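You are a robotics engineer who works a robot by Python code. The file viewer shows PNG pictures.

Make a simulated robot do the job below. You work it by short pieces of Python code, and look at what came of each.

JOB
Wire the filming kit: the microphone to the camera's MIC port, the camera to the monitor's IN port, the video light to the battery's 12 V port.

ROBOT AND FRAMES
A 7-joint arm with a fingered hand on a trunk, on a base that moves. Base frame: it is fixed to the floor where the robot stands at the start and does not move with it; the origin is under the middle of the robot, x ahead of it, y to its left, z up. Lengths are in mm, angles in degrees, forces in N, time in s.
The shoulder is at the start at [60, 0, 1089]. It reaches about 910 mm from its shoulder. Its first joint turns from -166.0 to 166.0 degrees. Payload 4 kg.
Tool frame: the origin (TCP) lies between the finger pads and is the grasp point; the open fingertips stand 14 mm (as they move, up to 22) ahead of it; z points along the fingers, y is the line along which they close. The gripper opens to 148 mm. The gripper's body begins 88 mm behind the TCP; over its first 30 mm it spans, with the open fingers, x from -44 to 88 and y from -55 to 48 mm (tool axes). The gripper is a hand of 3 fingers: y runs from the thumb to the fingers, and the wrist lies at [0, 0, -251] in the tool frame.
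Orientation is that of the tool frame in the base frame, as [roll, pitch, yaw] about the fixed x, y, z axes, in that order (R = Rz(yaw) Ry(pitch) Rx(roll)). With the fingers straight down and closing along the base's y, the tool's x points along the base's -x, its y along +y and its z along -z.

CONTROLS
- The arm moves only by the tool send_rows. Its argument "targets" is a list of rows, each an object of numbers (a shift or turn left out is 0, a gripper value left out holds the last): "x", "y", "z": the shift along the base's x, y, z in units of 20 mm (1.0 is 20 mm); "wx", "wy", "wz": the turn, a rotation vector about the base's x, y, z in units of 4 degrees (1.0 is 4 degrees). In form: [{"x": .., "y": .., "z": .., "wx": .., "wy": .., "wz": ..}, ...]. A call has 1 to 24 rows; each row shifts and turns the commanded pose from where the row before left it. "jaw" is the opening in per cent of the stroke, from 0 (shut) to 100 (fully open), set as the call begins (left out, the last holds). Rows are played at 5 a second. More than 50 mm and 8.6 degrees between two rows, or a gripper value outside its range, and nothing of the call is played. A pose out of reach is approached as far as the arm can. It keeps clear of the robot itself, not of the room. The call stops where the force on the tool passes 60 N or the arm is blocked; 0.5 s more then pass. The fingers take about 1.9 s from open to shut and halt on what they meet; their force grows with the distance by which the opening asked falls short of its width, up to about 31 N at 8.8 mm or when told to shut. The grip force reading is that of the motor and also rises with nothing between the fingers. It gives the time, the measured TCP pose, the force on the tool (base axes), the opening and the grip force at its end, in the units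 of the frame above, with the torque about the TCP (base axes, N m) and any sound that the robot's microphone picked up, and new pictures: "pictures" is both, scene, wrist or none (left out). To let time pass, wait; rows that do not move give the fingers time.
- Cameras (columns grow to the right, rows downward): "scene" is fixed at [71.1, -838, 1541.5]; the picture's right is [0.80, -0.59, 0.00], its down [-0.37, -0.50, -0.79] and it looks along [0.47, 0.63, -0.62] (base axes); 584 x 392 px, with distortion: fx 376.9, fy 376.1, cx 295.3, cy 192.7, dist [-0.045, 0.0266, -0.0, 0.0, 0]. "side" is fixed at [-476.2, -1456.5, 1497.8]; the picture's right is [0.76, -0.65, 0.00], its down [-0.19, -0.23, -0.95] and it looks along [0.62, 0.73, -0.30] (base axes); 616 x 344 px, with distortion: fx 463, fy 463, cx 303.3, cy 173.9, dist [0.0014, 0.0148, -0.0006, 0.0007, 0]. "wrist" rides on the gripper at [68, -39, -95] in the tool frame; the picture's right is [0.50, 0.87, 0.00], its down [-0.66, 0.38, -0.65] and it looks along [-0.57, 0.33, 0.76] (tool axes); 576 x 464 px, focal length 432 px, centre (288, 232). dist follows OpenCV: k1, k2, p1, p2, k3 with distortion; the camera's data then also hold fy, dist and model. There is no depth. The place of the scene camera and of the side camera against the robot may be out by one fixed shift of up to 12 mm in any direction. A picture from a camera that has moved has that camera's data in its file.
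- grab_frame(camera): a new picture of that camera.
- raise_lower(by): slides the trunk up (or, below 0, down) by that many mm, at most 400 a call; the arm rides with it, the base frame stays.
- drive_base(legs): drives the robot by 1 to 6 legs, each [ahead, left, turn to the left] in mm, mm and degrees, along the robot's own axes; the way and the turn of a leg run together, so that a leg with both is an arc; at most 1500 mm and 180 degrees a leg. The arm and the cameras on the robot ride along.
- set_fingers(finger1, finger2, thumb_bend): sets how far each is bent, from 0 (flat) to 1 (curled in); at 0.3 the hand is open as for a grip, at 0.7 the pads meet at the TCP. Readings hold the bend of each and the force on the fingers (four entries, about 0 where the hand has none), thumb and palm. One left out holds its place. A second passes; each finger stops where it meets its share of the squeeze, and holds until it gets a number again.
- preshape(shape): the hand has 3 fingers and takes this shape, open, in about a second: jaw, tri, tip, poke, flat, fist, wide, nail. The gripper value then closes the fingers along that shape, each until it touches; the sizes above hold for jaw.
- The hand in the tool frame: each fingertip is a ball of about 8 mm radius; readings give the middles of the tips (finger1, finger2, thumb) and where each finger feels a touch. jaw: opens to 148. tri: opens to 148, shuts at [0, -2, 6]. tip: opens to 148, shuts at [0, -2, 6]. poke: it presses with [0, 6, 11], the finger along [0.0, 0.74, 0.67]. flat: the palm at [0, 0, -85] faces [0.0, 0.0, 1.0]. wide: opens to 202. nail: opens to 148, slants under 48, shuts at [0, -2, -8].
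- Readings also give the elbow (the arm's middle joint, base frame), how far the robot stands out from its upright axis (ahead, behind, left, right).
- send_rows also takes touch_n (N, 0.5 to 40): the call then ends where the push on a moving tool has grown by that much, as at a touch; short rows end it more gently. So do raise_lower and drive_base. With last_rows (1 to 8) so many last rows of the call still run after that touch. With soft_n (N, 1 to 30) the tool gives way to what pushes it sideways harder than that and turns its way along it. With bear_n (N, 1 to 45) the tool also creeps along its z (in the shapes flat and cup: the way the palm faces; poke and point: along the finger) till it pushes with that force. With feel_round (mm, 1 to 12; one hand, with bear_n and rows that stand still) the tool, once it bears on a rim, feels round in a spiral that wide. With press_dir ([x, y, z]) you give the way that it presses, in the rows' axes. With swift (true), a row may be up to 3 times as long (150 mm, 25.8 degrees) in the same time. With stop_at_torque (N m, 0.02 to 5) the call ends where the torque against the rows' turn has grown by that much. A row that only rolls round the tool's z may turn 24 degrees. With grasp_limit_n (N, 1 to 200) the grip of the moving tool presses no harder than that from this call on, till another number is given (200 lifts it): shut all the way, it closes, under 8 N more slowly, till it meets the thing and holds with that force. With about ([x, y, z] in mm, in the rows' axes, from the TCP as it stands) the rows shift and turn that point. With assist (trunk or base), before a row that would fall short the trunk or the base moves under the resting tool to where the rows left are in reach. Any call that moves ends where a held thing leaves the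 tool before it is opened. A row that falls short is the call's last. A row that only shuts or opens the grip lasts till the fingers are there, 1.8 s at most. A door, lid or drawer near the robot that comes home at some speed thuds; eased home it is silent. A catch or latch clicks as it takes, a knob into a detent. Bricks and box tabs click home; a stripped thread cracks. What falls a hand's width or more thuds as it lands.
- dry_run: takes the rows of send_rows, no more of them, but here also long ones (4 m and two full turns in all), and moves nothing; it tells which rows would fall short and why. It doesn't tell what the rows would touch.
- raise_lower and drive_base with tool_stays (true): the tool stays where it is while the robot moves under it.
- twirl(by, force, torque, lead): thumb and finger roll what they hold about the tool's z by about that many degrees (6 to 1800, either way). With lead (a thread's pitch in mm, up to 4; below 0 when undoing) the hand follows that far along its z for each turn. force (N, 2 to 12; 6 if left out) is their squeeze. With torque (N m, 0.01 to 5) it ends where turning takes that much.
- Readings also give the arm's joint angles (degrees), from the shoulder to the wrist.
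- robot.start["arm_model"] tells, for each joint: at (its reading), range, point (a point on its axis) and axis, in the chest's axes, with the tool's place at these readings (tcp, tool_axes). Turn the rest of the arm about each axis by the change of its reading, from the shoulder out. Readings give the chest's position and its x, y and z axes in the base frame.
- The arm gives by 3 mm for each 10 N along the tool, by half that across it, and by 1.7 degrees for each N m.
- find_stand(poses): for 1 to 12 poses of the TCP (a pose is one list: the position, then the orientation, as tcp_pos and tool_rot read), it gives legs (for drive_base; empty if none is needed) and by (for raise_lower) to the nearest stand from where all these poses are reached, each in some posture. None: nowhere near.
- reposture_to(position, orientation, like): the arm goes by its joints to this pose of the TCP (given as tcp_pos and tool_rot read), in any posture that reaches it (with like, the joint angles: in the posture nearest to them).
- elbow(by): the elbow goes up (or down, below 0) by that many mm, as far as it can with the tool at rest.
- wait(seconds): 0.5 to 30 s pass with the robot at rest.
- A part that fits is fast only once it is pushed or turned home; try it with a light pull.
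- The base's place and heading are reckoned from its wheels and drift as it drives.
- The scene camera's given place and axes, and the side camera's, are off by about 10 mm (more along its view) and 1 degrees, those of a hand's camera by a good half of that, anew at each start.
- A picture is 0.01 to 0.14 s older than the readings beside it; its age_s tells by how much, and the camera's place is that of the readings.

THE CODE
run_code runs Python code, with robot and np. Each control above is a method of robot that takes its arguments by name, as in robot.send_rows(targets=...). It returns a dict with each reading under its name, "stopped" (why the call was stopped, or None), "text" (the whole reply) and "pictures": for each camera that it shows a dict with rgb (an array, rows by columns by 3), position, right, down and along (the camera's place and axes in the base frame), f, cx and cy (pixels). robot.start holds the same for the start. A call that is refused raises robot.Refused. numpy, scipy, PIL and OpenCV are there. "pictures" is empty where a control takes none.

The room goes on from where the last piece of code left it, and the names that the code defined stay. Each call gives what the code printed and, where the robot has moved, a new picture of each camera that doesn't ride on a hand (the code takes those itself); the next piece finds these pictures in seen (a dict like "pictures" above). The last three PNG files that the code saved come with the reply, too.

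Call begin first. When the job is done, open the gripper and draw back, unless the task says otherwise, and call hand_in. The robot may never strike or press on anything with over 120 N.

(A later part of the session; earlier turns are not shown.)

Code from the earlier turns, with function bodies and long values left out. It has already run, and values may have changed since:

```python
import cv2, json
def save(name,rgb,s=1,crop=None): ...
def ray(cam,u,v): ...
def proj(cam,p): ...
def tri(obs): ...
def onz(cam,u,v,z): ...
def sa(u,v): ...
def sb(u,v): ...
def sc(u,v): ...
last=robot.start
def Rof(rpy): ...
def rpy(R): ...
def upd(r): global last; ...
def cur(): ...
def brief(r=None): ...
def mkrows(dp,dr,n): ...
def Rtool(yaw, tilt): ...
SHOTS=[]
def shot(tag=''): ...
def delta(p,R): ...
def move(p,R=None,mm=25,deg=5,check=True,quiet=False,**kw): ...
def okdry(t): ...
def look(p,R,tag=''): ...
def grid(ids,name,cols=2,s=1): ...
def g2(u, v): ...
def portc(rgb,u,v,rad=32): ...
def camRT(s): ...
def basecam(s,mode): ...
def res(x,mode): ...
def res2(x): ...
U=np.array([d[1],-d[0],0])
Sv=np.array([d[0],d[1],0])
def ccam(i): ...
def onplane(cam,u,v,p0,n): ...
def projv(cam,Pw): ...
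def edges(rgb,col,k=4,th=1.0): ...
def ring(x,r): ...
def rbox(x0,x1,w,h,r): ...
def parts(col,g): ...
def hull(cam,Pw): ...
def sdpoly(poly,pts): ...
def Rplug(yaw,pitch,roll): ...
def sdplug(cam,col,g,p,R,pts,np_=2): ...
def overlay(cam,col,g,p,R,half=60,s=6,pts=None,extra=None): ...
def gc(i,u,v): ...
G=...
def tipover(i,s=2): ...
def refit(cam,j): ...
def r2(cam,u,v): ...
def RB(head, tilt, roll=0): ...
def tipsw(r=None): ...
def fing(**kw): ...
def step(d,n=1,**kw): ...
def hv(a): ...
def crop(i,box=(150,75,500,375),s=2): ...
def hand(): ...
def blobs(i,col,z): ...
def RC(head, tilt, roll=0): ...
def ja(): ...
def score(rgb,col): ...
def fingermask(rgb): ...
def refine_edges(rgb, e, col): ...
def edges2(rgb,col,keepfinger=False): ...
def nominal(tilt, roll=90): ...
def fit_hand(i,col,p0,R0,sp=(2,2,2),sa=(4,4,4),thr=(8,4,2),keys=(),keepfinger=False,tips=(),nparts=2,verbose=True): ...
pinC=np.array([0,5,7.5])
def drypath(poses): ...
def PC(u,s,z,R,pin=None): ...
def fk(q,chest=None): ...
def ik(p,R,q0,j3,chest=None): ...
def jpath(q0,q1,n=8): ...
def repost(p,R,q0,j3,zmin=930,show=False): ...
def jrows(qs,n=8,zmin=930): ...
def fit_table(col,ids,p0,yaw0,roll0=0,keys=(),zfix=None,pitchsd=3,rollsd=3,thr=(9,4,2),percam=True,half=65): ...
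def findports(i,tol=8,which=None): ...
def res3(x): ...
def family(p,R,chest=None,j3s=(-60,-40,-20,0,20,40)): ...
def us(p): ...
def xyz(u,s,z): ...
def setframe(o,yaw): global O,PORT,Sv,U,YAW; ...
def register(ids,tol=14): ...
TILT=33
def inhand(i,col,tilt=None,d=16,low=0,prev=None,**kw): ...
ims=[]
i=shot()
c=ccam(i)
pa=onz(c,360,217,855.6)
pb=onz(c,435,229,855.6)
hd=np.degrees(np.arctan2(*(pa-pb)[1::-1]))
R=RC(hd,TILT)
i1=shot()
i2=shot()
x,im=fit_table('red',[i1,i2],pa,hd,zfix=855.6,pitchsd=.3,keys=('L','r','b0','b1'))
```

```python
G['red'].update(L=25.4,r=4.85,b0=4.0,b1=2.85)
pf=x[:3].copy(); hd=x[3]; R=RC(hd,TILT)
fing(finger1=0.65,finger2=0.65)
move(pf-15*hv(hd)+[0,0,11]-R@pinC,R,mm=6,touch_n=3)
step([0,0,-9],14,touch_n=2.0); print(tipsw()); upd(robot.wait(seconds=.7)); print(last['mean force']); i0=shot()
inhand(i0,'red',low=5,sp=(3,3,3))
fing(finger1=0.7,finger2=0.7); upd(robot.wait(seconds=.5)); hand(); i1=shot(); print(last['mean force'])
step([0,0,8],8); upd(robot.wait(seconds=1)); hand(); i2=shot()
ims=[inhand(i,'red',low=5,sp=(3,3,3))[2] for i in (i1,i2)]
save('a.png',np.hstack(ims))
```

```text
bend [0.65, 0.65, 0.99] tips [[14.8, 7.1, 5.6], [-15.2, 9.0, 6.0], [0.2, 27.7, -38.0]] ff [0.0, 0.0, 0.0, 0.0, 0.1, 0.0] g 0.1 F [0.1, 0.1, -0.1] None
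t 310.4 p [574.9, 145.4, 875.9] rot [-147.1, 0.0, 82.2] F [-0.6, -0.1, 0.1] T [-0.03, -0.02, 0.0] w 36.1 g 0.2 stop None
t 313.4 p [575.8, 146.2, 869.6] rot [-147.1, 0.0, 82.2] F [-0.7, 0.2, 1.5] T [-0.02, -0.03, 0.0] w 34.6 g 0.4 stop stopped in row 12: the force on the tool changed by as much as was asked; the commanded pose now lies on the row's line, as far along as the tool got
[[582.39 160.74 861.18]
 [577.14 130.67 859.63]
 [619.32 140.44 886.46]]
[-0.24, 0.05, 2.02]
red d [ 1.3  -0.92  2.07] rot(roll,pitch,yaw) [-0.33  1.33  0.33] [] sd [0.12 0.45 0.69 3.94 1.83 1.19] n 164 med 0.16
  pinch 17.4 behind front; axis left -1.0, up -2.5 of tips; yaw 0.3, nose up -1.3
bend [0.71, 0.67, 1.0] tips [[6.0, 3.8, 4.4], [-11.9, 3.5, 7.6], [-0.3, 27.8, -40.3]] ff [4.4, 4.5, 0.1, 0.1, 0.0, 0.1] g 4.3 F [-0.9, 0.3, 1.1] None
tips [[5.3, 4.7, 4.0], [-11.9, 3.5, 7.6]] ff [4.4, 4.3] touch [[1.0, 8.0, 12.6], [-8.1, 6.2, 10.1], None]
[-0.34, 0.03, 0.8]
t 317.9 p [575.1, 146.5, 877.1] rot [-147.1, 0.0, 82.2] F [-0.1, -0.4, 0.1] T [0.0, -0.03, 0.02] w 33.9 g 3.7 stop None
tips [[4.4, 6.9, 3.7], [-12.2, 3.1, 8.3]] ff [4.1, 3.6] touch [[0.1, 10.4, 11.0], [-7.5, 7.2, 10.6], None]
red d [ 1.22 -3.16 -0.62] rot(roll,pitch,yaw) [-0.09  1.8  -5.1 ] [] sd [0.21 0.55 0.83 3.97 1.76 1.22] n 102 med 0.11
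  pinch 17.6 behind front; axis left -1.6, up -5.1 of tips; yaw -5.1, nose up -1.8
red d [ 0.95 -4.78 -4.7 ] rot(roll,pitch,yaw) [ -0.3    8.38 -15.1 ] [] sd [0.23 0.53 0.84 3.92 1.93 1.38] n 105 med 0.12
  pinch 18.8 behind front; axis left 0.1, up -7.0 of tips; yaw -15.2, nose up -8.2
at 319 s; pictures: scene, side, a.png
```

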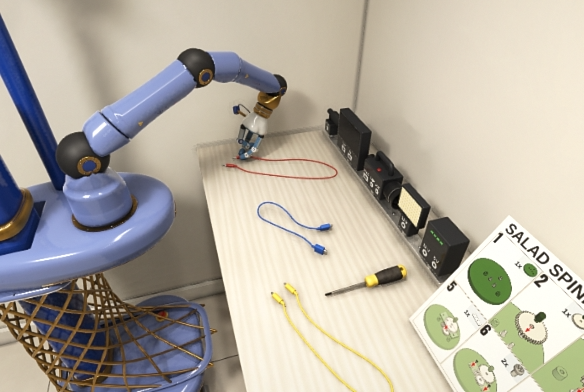

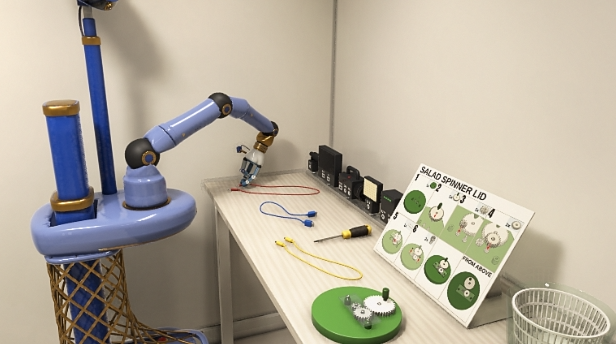

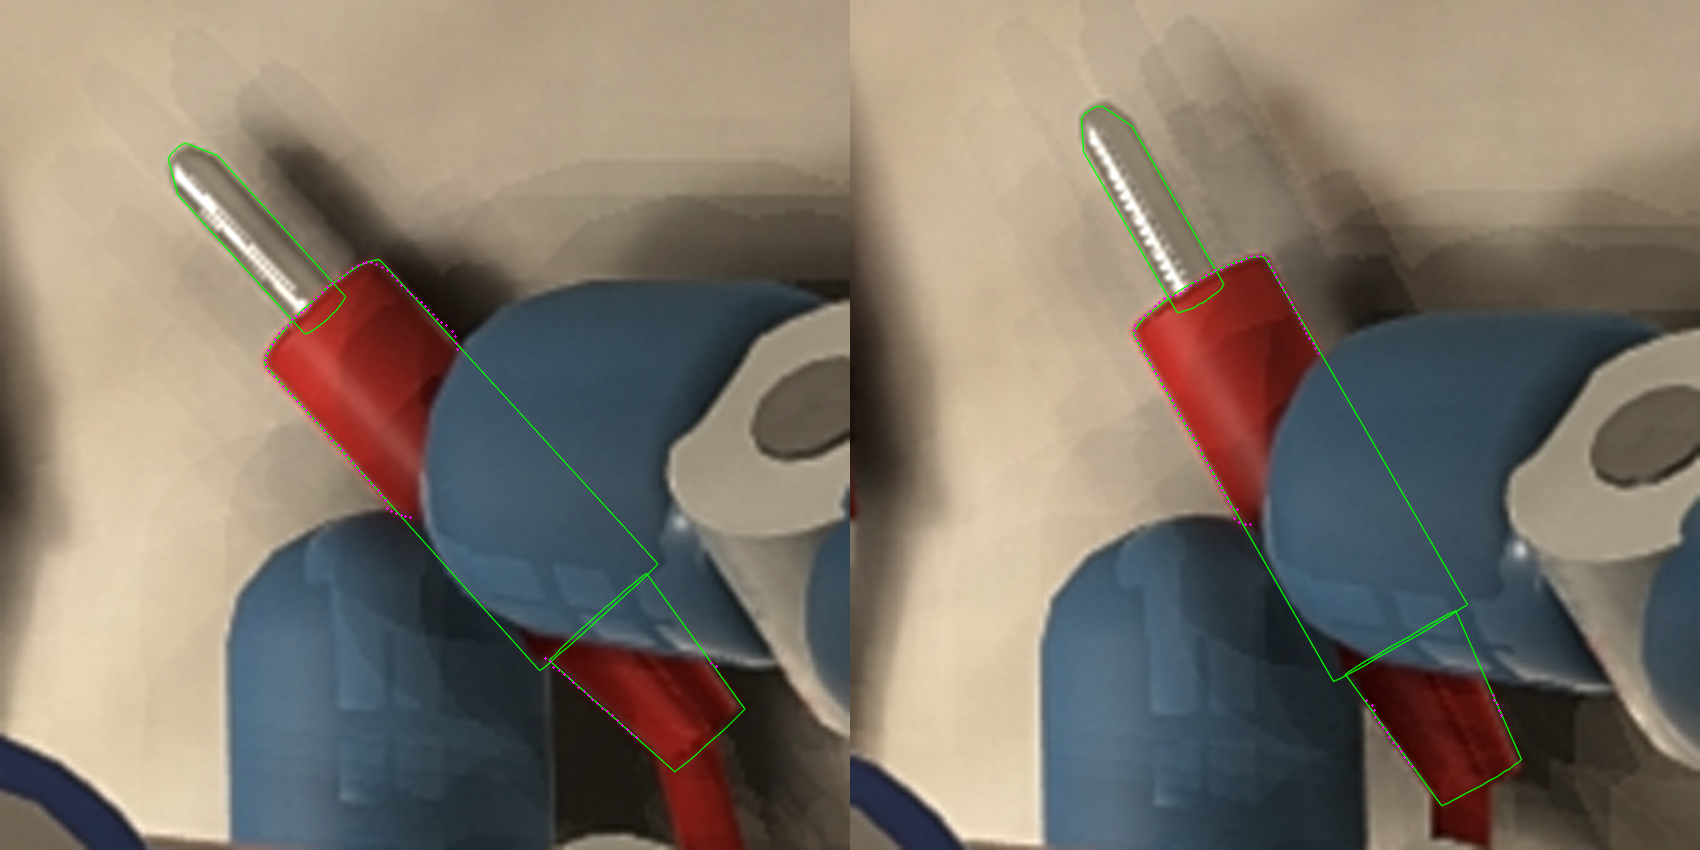

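```python
step([0,0,-5],5,touch_n=1.5)
fing(finger1=0.6,finger2=0.6)
step([0,0,20],4); upd(robot.wait(seconds=.7)); i2=shot()
def find_table(i,col,z,guess):
    c=ccam(i); m=(score(c['rgb'],col)>1).astype(np.uint8); dt=cv2.distanceTransform(m,cv2.DIST_L2,5)
    vv,uu=np.nonzero(dt>0.55*dt.max()); Pw=np.array([onz(c,u,v,z) for u,v in zip(uu[::3],vv[::3])])
    k=np.linalg.norm(Pw-guess,axis=1).argmin(); Pw=Pw[np.linalg.norm(Pw-Pw[k],axis=1)<24]
    cen=Pw.mean(0); d=np.linalg.svd(Pw-cen)[2][0]; return cen,d
cen,d=find_table(i2,'red',855.6,pf-12*hv(hd)); d*=np.sign(d@hv(hd)); hd=np.degrees(np.arctan2(d[1],d[0])); print(cen,hd)
x,im=fit_table('red',[i2],cen+12*d,hd,zfix=855.6,pitchsd=.3,thr=(14,8,4,2))
save('a.png',np.hstack([SHOTS[i2]['cam']['rgb'],im[0][:464]]))
```

```text
t 320.3 p [573.9, 144.8, 871.4] rot [-147.1, 0.0, 82.2] F [0.6, -0.6, -0.7] T [0.0, 0.0, -0.04] w 34.1 g 4.2 stop None
bend [0.6, 0.6, 1.0] tips [[24.0, 13.4, 6.1], [-22.7, 12.9, 5.8], [-0.4, 28.5, -39.6]] ff [0.5, 0.1, 0.0, 0.0, 0.0, 0.0] g 0.8 F [-0.4, 0.3, 0.7] None
t 322.9 p [575.6, 144.0, 892.9] rot [-147.1, 0.0, 82.2] F [0.0, 0.2, -0.3] T [-0.01, 0.01, 0.0] w 37.4 g 0.1 stop None
[574.92 143.62 855.6 ] 157.02916630493013
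red p [560.44 149.82 855.91] us [481.69 324.5  856.01] ypr [157.39   0.11   0.26] {} med 0.22 n 171
at 324 s; pictures: scene, side, a.png
```

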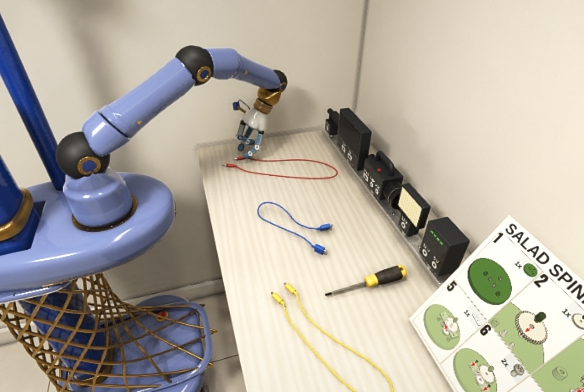

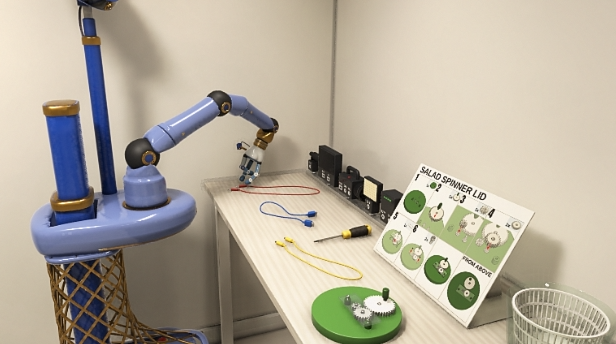

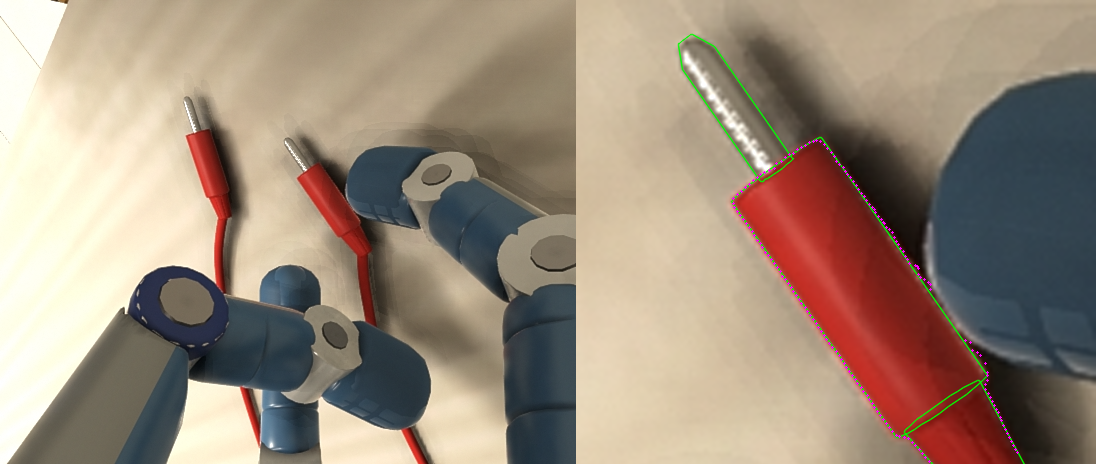

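```python
pf=x[:3].copy(); hd=x[3]
move(pf-15*hv(hd)+[0,0,110]-RC(hd,10)@pinC,RC(hd,10))
upd(robot.preshape(shape='nail')); upd(robot.send_rows(targets=[{}]*2,jaw=20)); print(last['fingertips'],last['bend'],last['shape'])
fing(thumb_bend=0.3); print(last['shape']); i1=shot()
fing(finger1=0.69,finger2=0.69); i2=shot()
save('a.png',np.hstack([SHOTS[i1]['cam']['rgb'],SHOTS[i2]['cam']['rgb']]),1.5)
```

```text
t 325.2 p [570.3, 147.4, 972.8] rot [-169.8, 0.3, 67.5] F [0.1, -0.2, 0.4] T [-0.05, -0.01, 0.01] w 37.1 g 0.0 stop None
[[18.6, 11.4, -8.2], [-19.2, 11.0, -8.2], [0.6, -22.6, -8.2]] [0.67, 0.67, 0.55] nail
bend [0.67, 0.67, 0.31] tips [[18.6, 11.4, -8.2], [-19.2, 11.0, -8.2], [-0.9, -81.5, 5.3]] ff [0.1, 0.1, 0.0, 0.1, 0.1, 0.0] g 0.0 F [0.8, 0.2, -0.8] None
fingers
bend [0.71, 0.71, 0.32] tips [[7.1, 3.0, 2.9], [-7.4, 2.6, 3.5], [0.2, -83.2, 6.7]] ff [0.0, 0.0, 0.0, 0.1, 0.0, 0.1] g 0.1 F [0.0, -0.8, -0.8] None
at 331 s; pictures: scene, side, a.png
```

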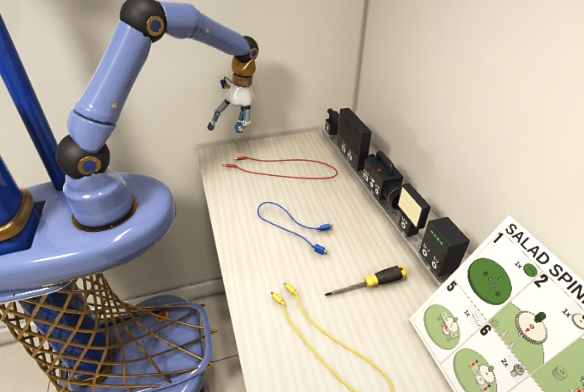

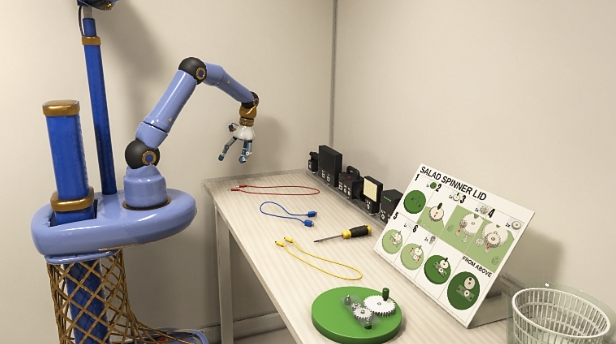

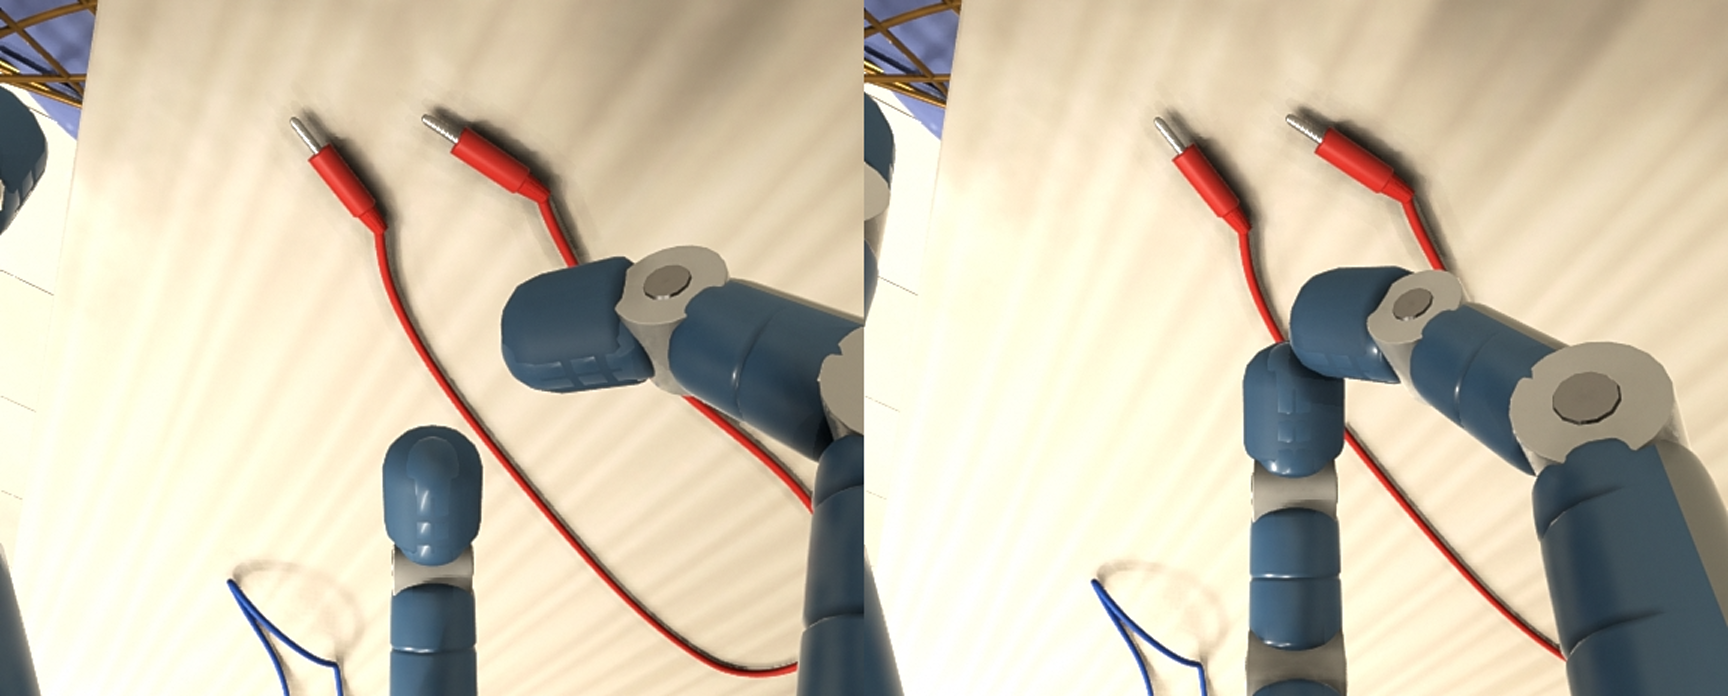

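```python
fing(finger1=0.5,finger2=0.5); fing(thumb_bend=0.7); fing(thumb_bend=1.0); fing(finger1=0.62,finger2=0.62); fing(finger1=0.65,finger2=0.65)
R=RC(hd,TILT)
move(pf-20*hv(hd)+[0,0,26]-R@pinC,R); upd(robot.wait(seconds=.5)); i2=shot()
x,im=fit_table('red',[i2],pf,hd,zfix=855.7,pitchsd=.3); pf=x[:3].copy(); hd=x[3]; R=RC(hd,TILT)
move(pf-14*hv(hd)+[0,0,11]-R@pinC,R,mm=6,touch_n=3)
step([0,0,-9],14,touch_n=2.0); upd(robot.wait(seconds=.7)); print(last['mean force']); i0=shot()
inhand(i0,'red',low=5,sp=(3,3,3)); ids=[i0]
for b in (0.66,0.67,0.68):
    fing(finger1=b,finger2=b); upd(robot.wait(seconds=.7)); hand(); ids.append(shot()); print(last['mean force'])
    if min(last['finger forces'][:2])>2.0: break
save('a.png',np.hstack([crop(i,(200,120,400,320),2.4) for i in ids]))
```

```text
bend [0.5, 0.5, 0.31] tips [[38.2, 22.5, 6.7], [-38.7, 22.2, 6.1], [0.0, -85.1, 4.5]] ff [0.0, 0.0, 0.0, 0.2, 0.0, 0.0] g 0.0 F [1.0, -0.4, 0.5] None
bend [0.5, 0.5, 0.7] tips [[38.6, 22.7, 5.8], [-39.2, 23.4, 5.8], [-0.1, -8.1, 5.5]] ff [0.0, 0.0, 0.0, 0.0, 0.0, 0.0] g 0.1 F [1.0, -0.1, -0.7] None
bend [0.5, 0.5, 1.0] tips [[38.6, 22.7, 5.8], [-39.2, 23.4, 5.8], [0.0, 27.0, -41.1]] ff [0.1, 0.0, 0.1, 0.1, 0.0, 0.0] g 0.0 F [0.3, 0.0, -0.5] None
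bend [0.62, 0.62, 1.0] tips [[20.2, 11.9, 5.5], [-20.0, 11.9, 5.8], [-0.7, 29.0, -38.8]] ff [0.0, 0.0, 0.1, 0.0, 0.0, 0.0] g 0.1 F [-0.1, 0.3, 0.6] None
bend [0.65, 0.65, 1.0] tips [[14.8, 9.8, 6.7], [-15.5, 8.4, 6.0], [-0.7, 29.0, -38.8]] ff [0.1, 0.0, 0.1, 0.1, 0.1, 0.0] g 0.0 F [0.4, 0.6, 0.3] None
t 338.5 p [577.9, 140.6, 890.8] rot [-146.7, 0.0, 67.3] F [-0.9, 0.1, 0.7] T [-0.03, -0.01, 0.05] w 35.8 g 0.2 stop None
red p [560.36 149.46 855.71] us [481.72 324.13 855.8 ] ypr [157.96   0.02   0.09] {} med 0.15 n 75
t 340.0 p [574.6, 145.3, 877.3] rot [-147.3, 0.0, 67.7] F [0.0, 0.1, -0.6] T [-0.01, 0.01, 0.02] w 35.8 g 0.1 stop None
t 343.1 p [574.2, 144.5, 869.2] rot [-147.3, 0.0, 67.7] F [-0.4, 0.2, 1.4] T [-0.04, 0.01, 0.04] w 36.1 g 0.5 stop None
[0.3, 0.13, 1.47]
red d [2.25 0.38 1.73] rot(roll,pitch,yaw) [-0.21  1.25  0.33] [] sd [0.12 0.46 0.7  3.93 1.84 1.21] n 171 med 0.2
  pinch 18.3 behind front; axis left 0.3, up -2.9 of tips; yaw 0.3, nose up -1.2
bend [0.66, 0.66, 1.0] tips [[14.2, 8.0, 6.7], [-13.5, 8.4, 6.2], [-0.2, 28.7, -38.8]] ff [0.6, 0.0, 0.1, 0.0, 0.0, 0.0] g 0.7 F [0.5, 1.6, 0.3] None
tips [[12.4, 7.1, 5.8], [-13.4, 6.2, 6.4]] ff [0.0, 0.3] touch [None, [-10.6, 10.2, 15.3], None]
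[-0.12, 0.16, 0.96]
bend [0.67, 0.67, 1.0] tips [[12.4, 7.1, 5.8], [-11.8, 6.9, 6.0], [0.0, 28.5, -39.4]] ff [0.1, 0.0, 0.0, 0.1, 0.0, 0.0] g 0.0 F [0.1, 0.5, 0.2] None
tips [[12.4, 7.1, 5.8], [-11.8, 6.9, 6.0]] ff [0.1, 0.0] touch None
[-0.02, 0.14, 0.05]
bend [0.69, 0.68, 1.0] tips [[8.7, 4.7, 4.0], [-9.5, 5.4, 5.9], [0.8, 29.9, -39.4]] ff [1.6, 1.8, 0.0, 0.1, 0.1, 0.1] g 1.7 F [-1.2, 0.1, 1.5] None
tips [[10.1, 5.8, 4.1], [-7.7, 5.7, 5.6]] ff [1.4, 1.2] touch [[4.6, 8.1, 8.8], [-3.2, 8.0, 8.2], None]
[-0.13, 0.1, 0.06]
at 350 s; pictures: scene, side, a.png
```

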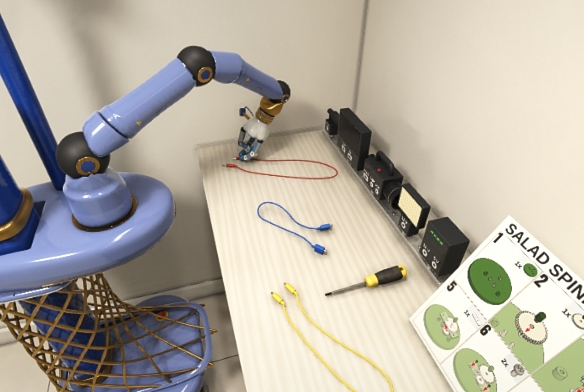

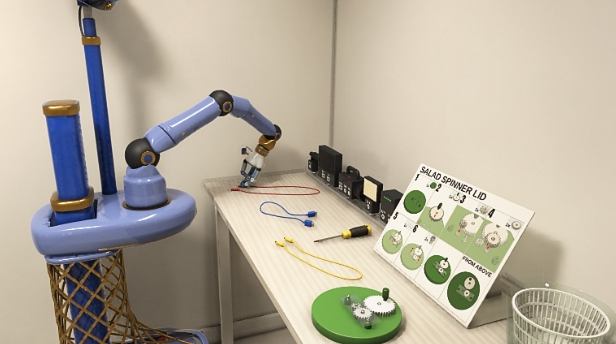

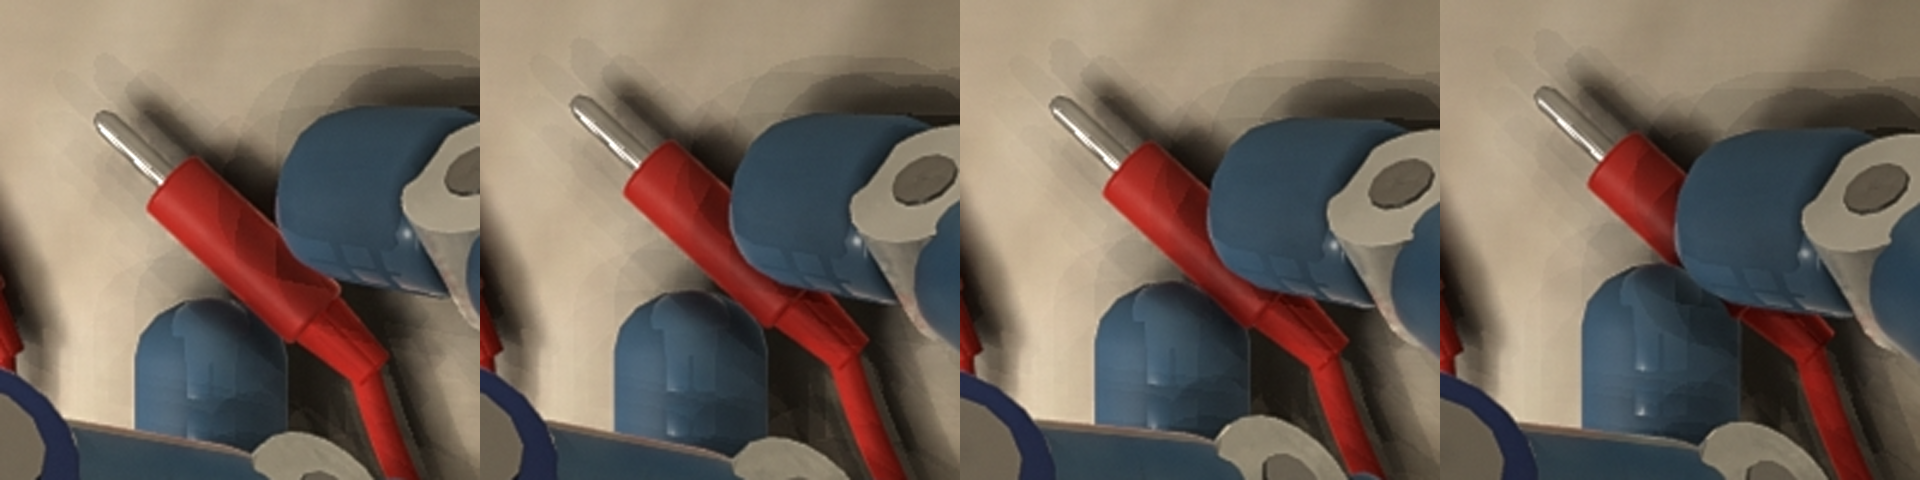

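```python
fing(finger1=0.667,finger2=0.667); upd(robot.wait(seconds=.7)); hand()
step([0,0,-4],8,touch_n=2.5); upd(robot.wait(seconds=.7)); print(last['mean force']); hand(); ids=[shot()]
step([0,0,-0.7],1); upd(robot.wait(seconds=.7)); print(last['mean force']); hand()
fing(finger1=0.682,finger2=0.682); upd(robot.wait(seconds=.7)); hand(); ids.append(shot()); print(last['mean force'])
step([0,0,8],8); upd(robot.wait(seconds=1)); hand(); ids.append(shot())
for i in ids: inhand(i,'red',low=5,sp=(3,3,3))
save('a.png',np.hstack([crop(i,(200,120,400,320),3) for i in ids]))
```

```text
bend [0.66, 0.66, 1.0] tips [[14.2, 8.0, 6.1], [-14.1, 6.9, 6.5], [0.4, 28.9, -39.3]] ff [0.3, 0.2, 0.0, 0.0, 0.0, 0.0] g 0.4 F [0.2, 0.0, 0.3] None
tips [[12.7, 7.1, 5.8], [-14.1, 6.9, 6.5]] ff [0.1, 0.3] touch None
t 353.2 p [574.2, 145.0, 869.6] rot [-147.3, 0.0, 67.7] F [-1.8, -0.5, 5.9] T [-0.01, 0.02, 0.02] w 36.3 g 3.5 stop stopped in row 6: the force on the tool changed by as much as was asked; the commanded pose now lies on the row's line, as far along as the tool got
[-1.4, -0.09, 6.43]
tips [[13.1, 8.5, 5.3], [-13.2, 8.0, 5.9]] ff [2.9, 3.5] touch [[8.4, 11.5, 13.8], [-8.9, 12.1, 15.9], None]
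t 354.2 p [574.1, 145.0, 869.7] rot [-147.3, 0.0, 67.7] F [-1.1, -0.9, 7.6] T [-0.02, 0.0, -0.02] w 35.8 g 3.7 stop None
[-0.89, -0.35, 6.71]
tips [[13.1, 8.5, 5.3], [-13.2, 8.0, 5.9]] ff [3.1, 3.6] touch [[9.2, 11.1, 15.1], [-9.0, 11.9, 15.1], None]
bend [0.68, 0.67, 1.0] tips [[10.8, 6.3, 6.6], [-12.4, 5.9, 5.9], [-0.2, 28.1, -39.8]] ff [1.8, 2.0, 0.0, 0.1, 0.0, 0.1] g 1.6 F [-2.0, 0.3, 2.6] None
tips [[10.9, 4.7, 5.8], [-11.5, 5.1, 5.9]] ff [1.2, 1.1] touch [[4.7, 7.0, 8.3], [-4.8, 6.6, 9.0], None]
[-0.99, -0.09, 5.26]
t 358.9 p [574.8, 144.9, 872.2] rot [-147.3, 0.0, 67.7] F [-0.5, -0.5, -1.0] T [-0.05, -0.01, -0.02] w 36.9 g 0.1 stop stopped in row 7: the held thing left the tool; the commanded pose is now the measured one
tips [[9.5, 6.3, 6.4], [-9.7, 5.7, 5.4]] ff [0.0, 0.1] touch None
red d [ 2.94 -2.49  1.49] rot(roll,pitch,yaw) [-0.61  1.75  0.32] [] sd [0.15 0.46 0.72 3.94 1.86 1.19] n 151 med 0.14
  pinch 19.0 behind front; axis left -2.6, up -2.9 of tips; yaw 0.3, nose up -1.7
red d [ 4.73 -1.84  1.37] rot(roll,pitch,yaw) [-0.74  1.15 -0.15] [] sd [0.22 0.46 0.72 3.93 1.95 1.32] n 148 med 0.17
  pinch 20.8 behind front; axis left -1.8, up -3.2 of tips; yaw -0.2, nose up -1.2
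red d [ 4.38 -2.36 -2.01] rot(roll,pitch,yaw) [0.23 1.89 0.41] [] sd [0.35 0.61 1.   3.92 2.24 1.48] n 104 med 0.12
  pinch 20.6 behind front; axis left -2.5, up -6.3 of tips; yaw 0.4, nose up -1.9
at 360 s; pictures: scene, side, a.png
```

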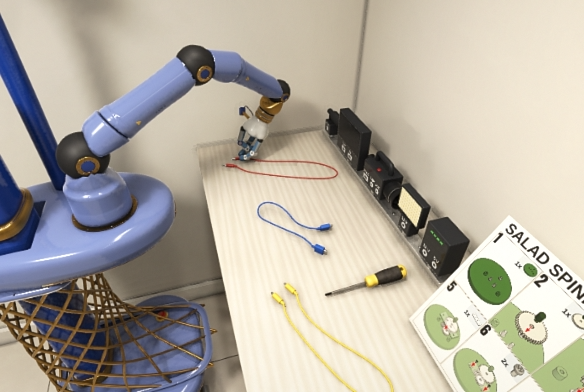

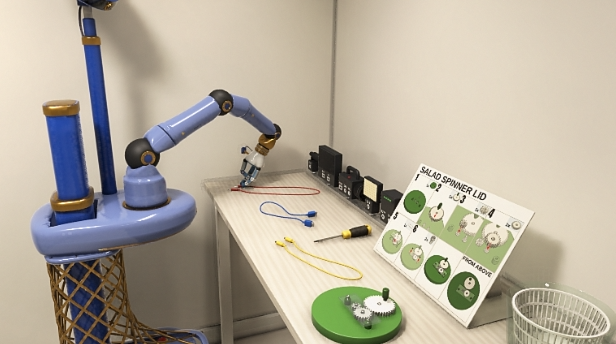

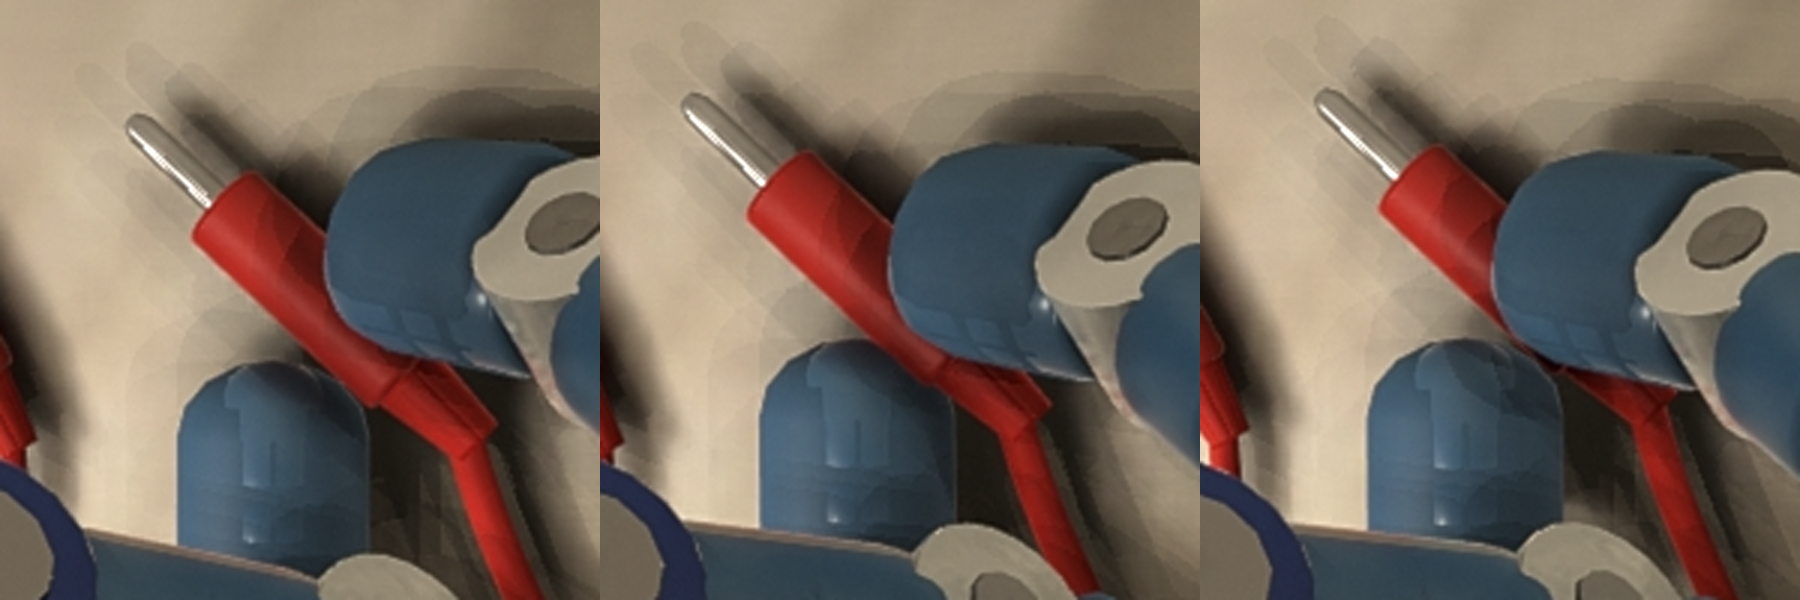

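```python
fing(finger1=0.64,finger2=0.64)
step([0,0,16],4); upd(robot.wait(seconds=.5)); i2=shot()
cen,d=find_table(i2,'red',855.6,pf-12*hv(hd)); d*=np.sign(d@hv(hd))
x,im=fit_table('red',[i2],pf+2*hv(hd),hd,zfix=855.7,pitchsd=.3,thr=(14,8,4,2)); pf=x[:3].copy(); hd=x[3]; R=RC(hd,TILT)
fing(finger1=0.655,finger2=0.655)
move(pf-13*hv(hd)+[0,0,11]-R@pinC,R,mm=6,touch_n=3)
step([0,0,-9],14,touch_n=2.5); step([0,0,-.7],1); upd(robot.wait(seconds=.7)); print(last['mean force'])
fing(finger1=0.7,finger2=0.7); upd(robot.wait(seconds=.7)); hand(); ids=[shot()]; print(last['mean force'])
step([0,0,4],4); upd(robot.wait(seconds=.7)); hand(); ids.append(shot())
step(-U*20+Sv*2,8); upd(robot.wait(seconds=.7)); hand(); ids.append(shot())
for i in ids: inhand(i,'red',low=5,sp=(3,3,3))
save('a.png',np.hstack([crop(i,(200,120,400,320),3) for i in ids]))
```

```text
bend [0.64, 0.64, 1.0] tips [[15.2, 10.6, 6.2], [-15.9, 9.2, 5.7], [1.0, 28.5, -37.9]] ff [0.0, 0.0, 0.1, 0.1, 0.1, 0.1] g 0.0 F [0.5, 0.4, -0.5] None
t 362.0 p [574.1, 144.8, 887.7] rot [-147.3, 0.0, 67.7] F [0.1, -0.3, -0.1] T [-0.03, 0.02, -0.05] w 35.5 g 0.1 stop None
red p [556.81 154.01 855.73] us [476.9  327.28 855.83] ypr [157.01   0.02   0.  ] {} med 0.12 n 95
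bend [0.65, 0.65, 1.0] tips [[15.6, 9.1, 6.3], [-15.2, 8.7, 6.1], [1.0, 28.5, -37.9]] ff [0.1, 0.1, 0.0, 0.0, 0.0, 0.1] g 0.1 F [0.0, -1.4, 0.1] None
t 364.4 p [569.0, 150.0, 875.2] rot [-147.3, 0.0, 67.3] F [-0.1, 0.6, -0.6] T [-0.02, 0.01, -0.02] w 35.5 g 0.1 stop None
t 368.0 p [568.7, 149.3, 870.2] rot [-147.4, -0.1, 67.3] F [0.7, 0.4, 4.8] T [-0.01, -0.01, -0.03] w 36.1 g 2.3 stop stopped in row 14: the force on the tool changed by as much as was asked; the commanded pose now lies on the row's line, as far along as the tool got
t 368.4 p [568.2, 149.5, 870.0] rot [-147.3, 0.1, 67.4] F [-1.0, 0.1, 3.7] T [-0.01, 0.01, -0.05] w 35.4 g 1.8 stop None
[-0.63, 0.28, 3.64]
bend [0.68, 0.68, 1.0] tips [[10.1, 2.9, 8.2], [-11.1, 3.7, 6.8], [-0.2, 27.3, -39.5]] ff [2.0, 2.8, 0.0, 0.0, 0.0, 0.0] g 3.1 F [0.2, -1.0, 1.3] None
tips [[10.1, 2.9, 8.2], [-11.1, 3.7, 6.8]] ff [1.9, 2.7] touch [[4.0, 4.7, 9.5], [-5.4, 6.7, 10.3], None]
[0.01, -0.58, 1.14]
t 372.3 p [569.7, 149.5, 871.4] rot [-147.3, 0.1, 67.4] F [1.1, 0.5, 1.3] T [-0.01, -0.05, 0.03] w 41.1 g 1.2 stop None
tips [[7.3, 2.2, 8.2], [-8.2, 1.1, 8.4]] ff [2.2, 2.9] touch [[2.5, 4.3, 13.5], [-4.2, 4.4, 15.4], None]
t 374.9 p [549.9, 157.5, 871.0] rot [-147.3, 0.1, 67.4] F [0.4, -0.3, 1.1] T [0.0, -0.02, -0.01] w 39.8 g 1.9 stop None
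tips [[7.3, 2.2, 8.2], [-6.3, -0.6, 8.1]] ff [2.0, 2.2] touch [[3.3, 3.9, 12.3], [-2.5, 4.1, 13.7], None]
red d [-1.6  -1.13  0.43] rot(roll,pitch,yaw) [-0.29  0.47 -1.06] [] sd [0.16 0.52 0.78 3.93 1.84 1.22] n 140 med 0.21
  pinch 14.5 behind front; axis left -0.9, up -4.4 of tips; yaw -1.1, nose up -0.5
red d [-2.73 -5.18  2.05] rot(roll,pitch,yaw) [-0.12  0.85 -3.02] [] sd [0.65 1.3  1.99 3.97 2.3  1.59] n 70 med 0.12
  pinch 13.6 behind front; axis left -4.5, up -2.7 of tips; yaw -3.0, nose up -0.8
red d [-2.07 -2.27 -3.31] rot(roll,pitch,yaw) [-0.14  2.52 -5.37] [] sd [0.24 0.61 0.95 3.95 1.92 1.28] n 76 med 0.17
  pinch 14.4 behind front; axis left -0.9, up -7.7 of tips; yaw -5.4, nose up -2.5
at 376 s; pictures: scene, side, a.png
```

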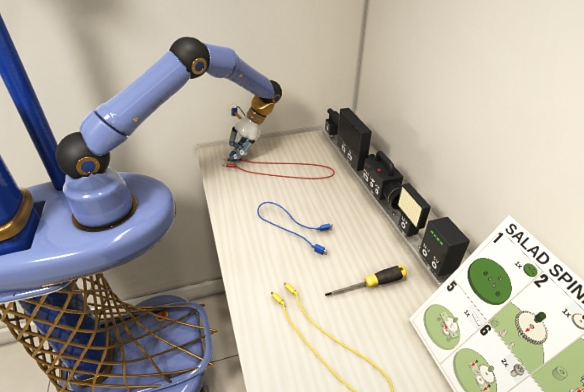

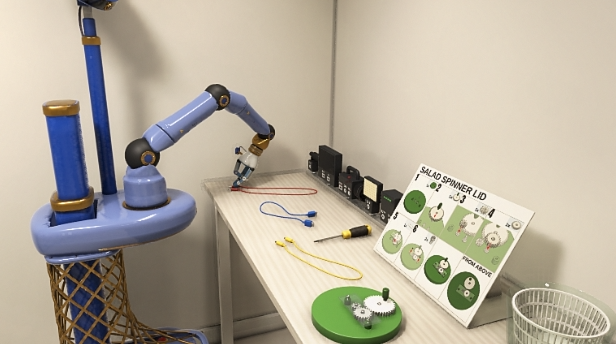

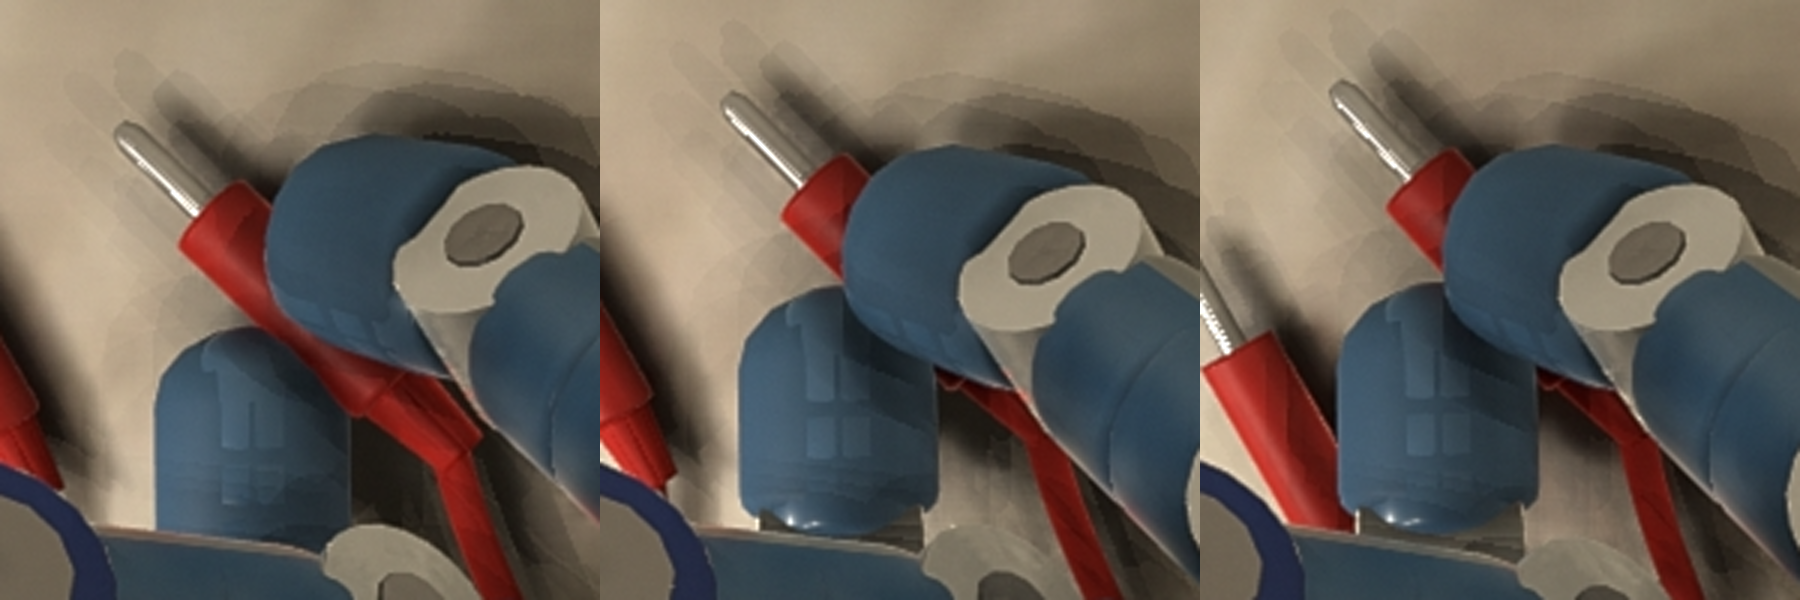

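```python
step(-U*40+Sv*3,14); upd(robot.wait(seconds=.5)); hand(); i1=shot()
step(-U*38+Sv*2,14); upd(robot.wait(seconds=.5)); hand(); i2=shot(); ja()
save('a.png',np.hstack([SHOTS[i1]['cam']['rgb'],SHOTS[i2]['cam']['rgb']]),1.6)
```

```text
t 378.9 p [513.5, 172.5, 872.5] rot [-147.3, 0.1, 67.4] F [0.1, -0.1, 2.2] T [-0.02, -0.01, 0.02] w 39.7 g 2.2 stop None
tips [[7.3, 2.2, 8.2], [-6.3, -0.6, 8.1]] ff [2.0, 2.1] touch [[3.0, 4.3, 12.8], [-3.3, 3.0, 14.0], None]
t 382.5 p [480.2, 187.0, 873.3] rot [-147.3, 0.1, 67.4] F [0.3, 0.1, 2.2] T [0.02, 0.0, 0.0] w 39.9 g 1.6 stop None
tips [[6.1, 2.9, 7.8], [-6.4, -0.3, 8.2]] ff [1.7, 1.6] touch [[1.8, 4.4, 13.7], [-3.5, 3.2, 13.9], None]
J [-18.3, 44.9, 15.2, 95.7, 8.2, 67.9, 30.6] elbow [ 339.58  174.48 1300.4 ]
at 383 s; pictures: scene, side, a.png
```

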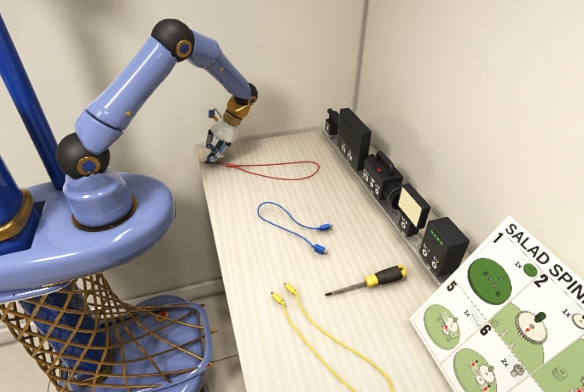

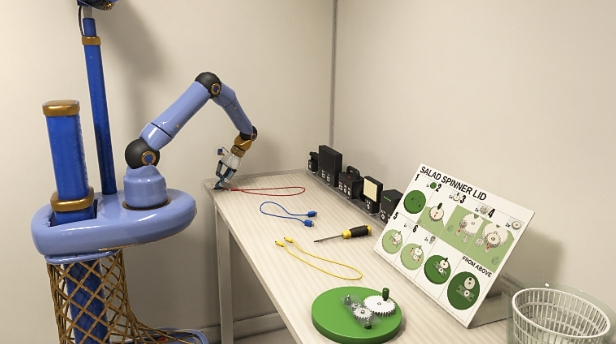

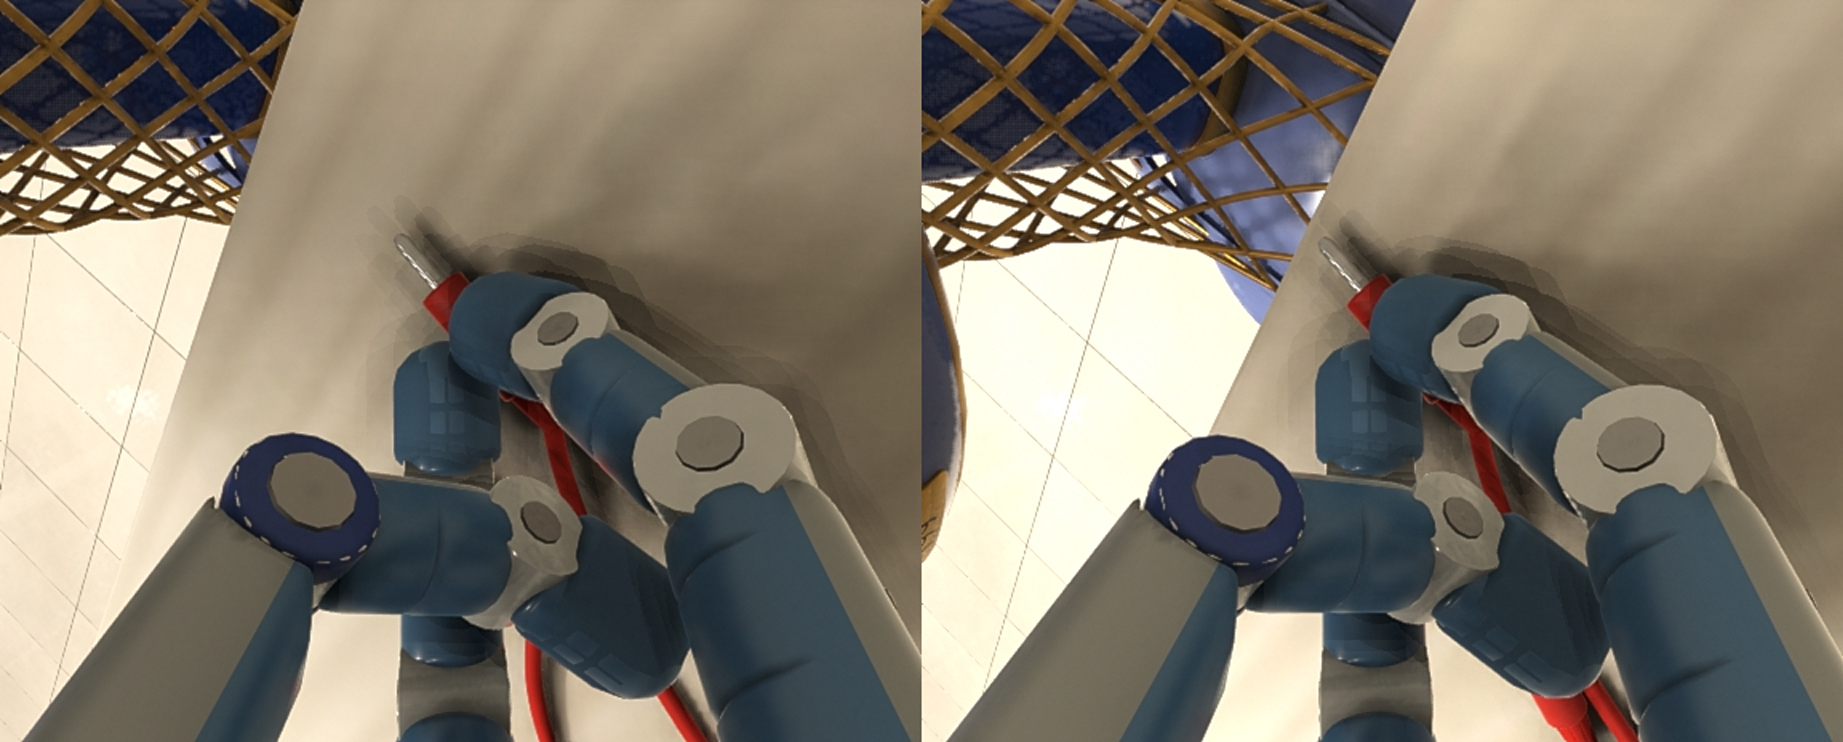

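```python
for i,pp in ((i1,[(188,0),(117,225)]),(i2,[(309.6,0),(212.8,203)])): print([us(onz(ccam(i),*q,850.9)) for q in pp])
fing(finger1=0.62,finger2=0.62)
step([0,0,14]+U*8,4); upd(robot.wait(seconds=.7)); i2=shot()
p,R=cur(); g=p+R@pinC; g[2]=855.7
cen,d=find_table(i2,'red',855.6,g-U*10); d*=np.sign(d@hv(hd)); hd=np.degrees(np.arctan2(d[1],d[0]))
x,im=fit_table('red',[i2],cen+12*d,hd,zfix=855.7,pitchsd=.3,thr=(14,8,4,2)); pf=x[:3].copy(); hd=x[3]
save('a.png',np.hstack([SHOTS[i2]['cam']['rgb'],im[0][:464]]),1.5)
```

```text
[array([357.47, 363.24, 851.  ]), array([358.49, 265.1 , 851.  ])]
[array([357.  , 384.92, 851.  ]), array([357.38, 309.76, 851.  ])]
bend [0.62, 0.62, 1.0] tips [[18.6, 10.7, 7.3], [-20.0, 10.8, 6.0], [0.2, 28.5, -37.9]] ff [0.0, 0.0, 0.0, 0.0, 0.0, 0.0] g 0.1 F [-0.4, 1.2, -0.4] None
t 385.3 p [486.4, 182.0, 886.5] rot [-147.3, 0.1, 67.4] F [-0.8, -0.2, -0.7] T [0.02, -0.01, 0.01] w 37.0 g 0.1 stop None
red p [465.38 193.65 855.79] us [377.55 335.08 855.89] ypr [150.79   0.05   0.41] {} med 0.13 n 151
at 386 s; pictures: scene, side, a.png
```

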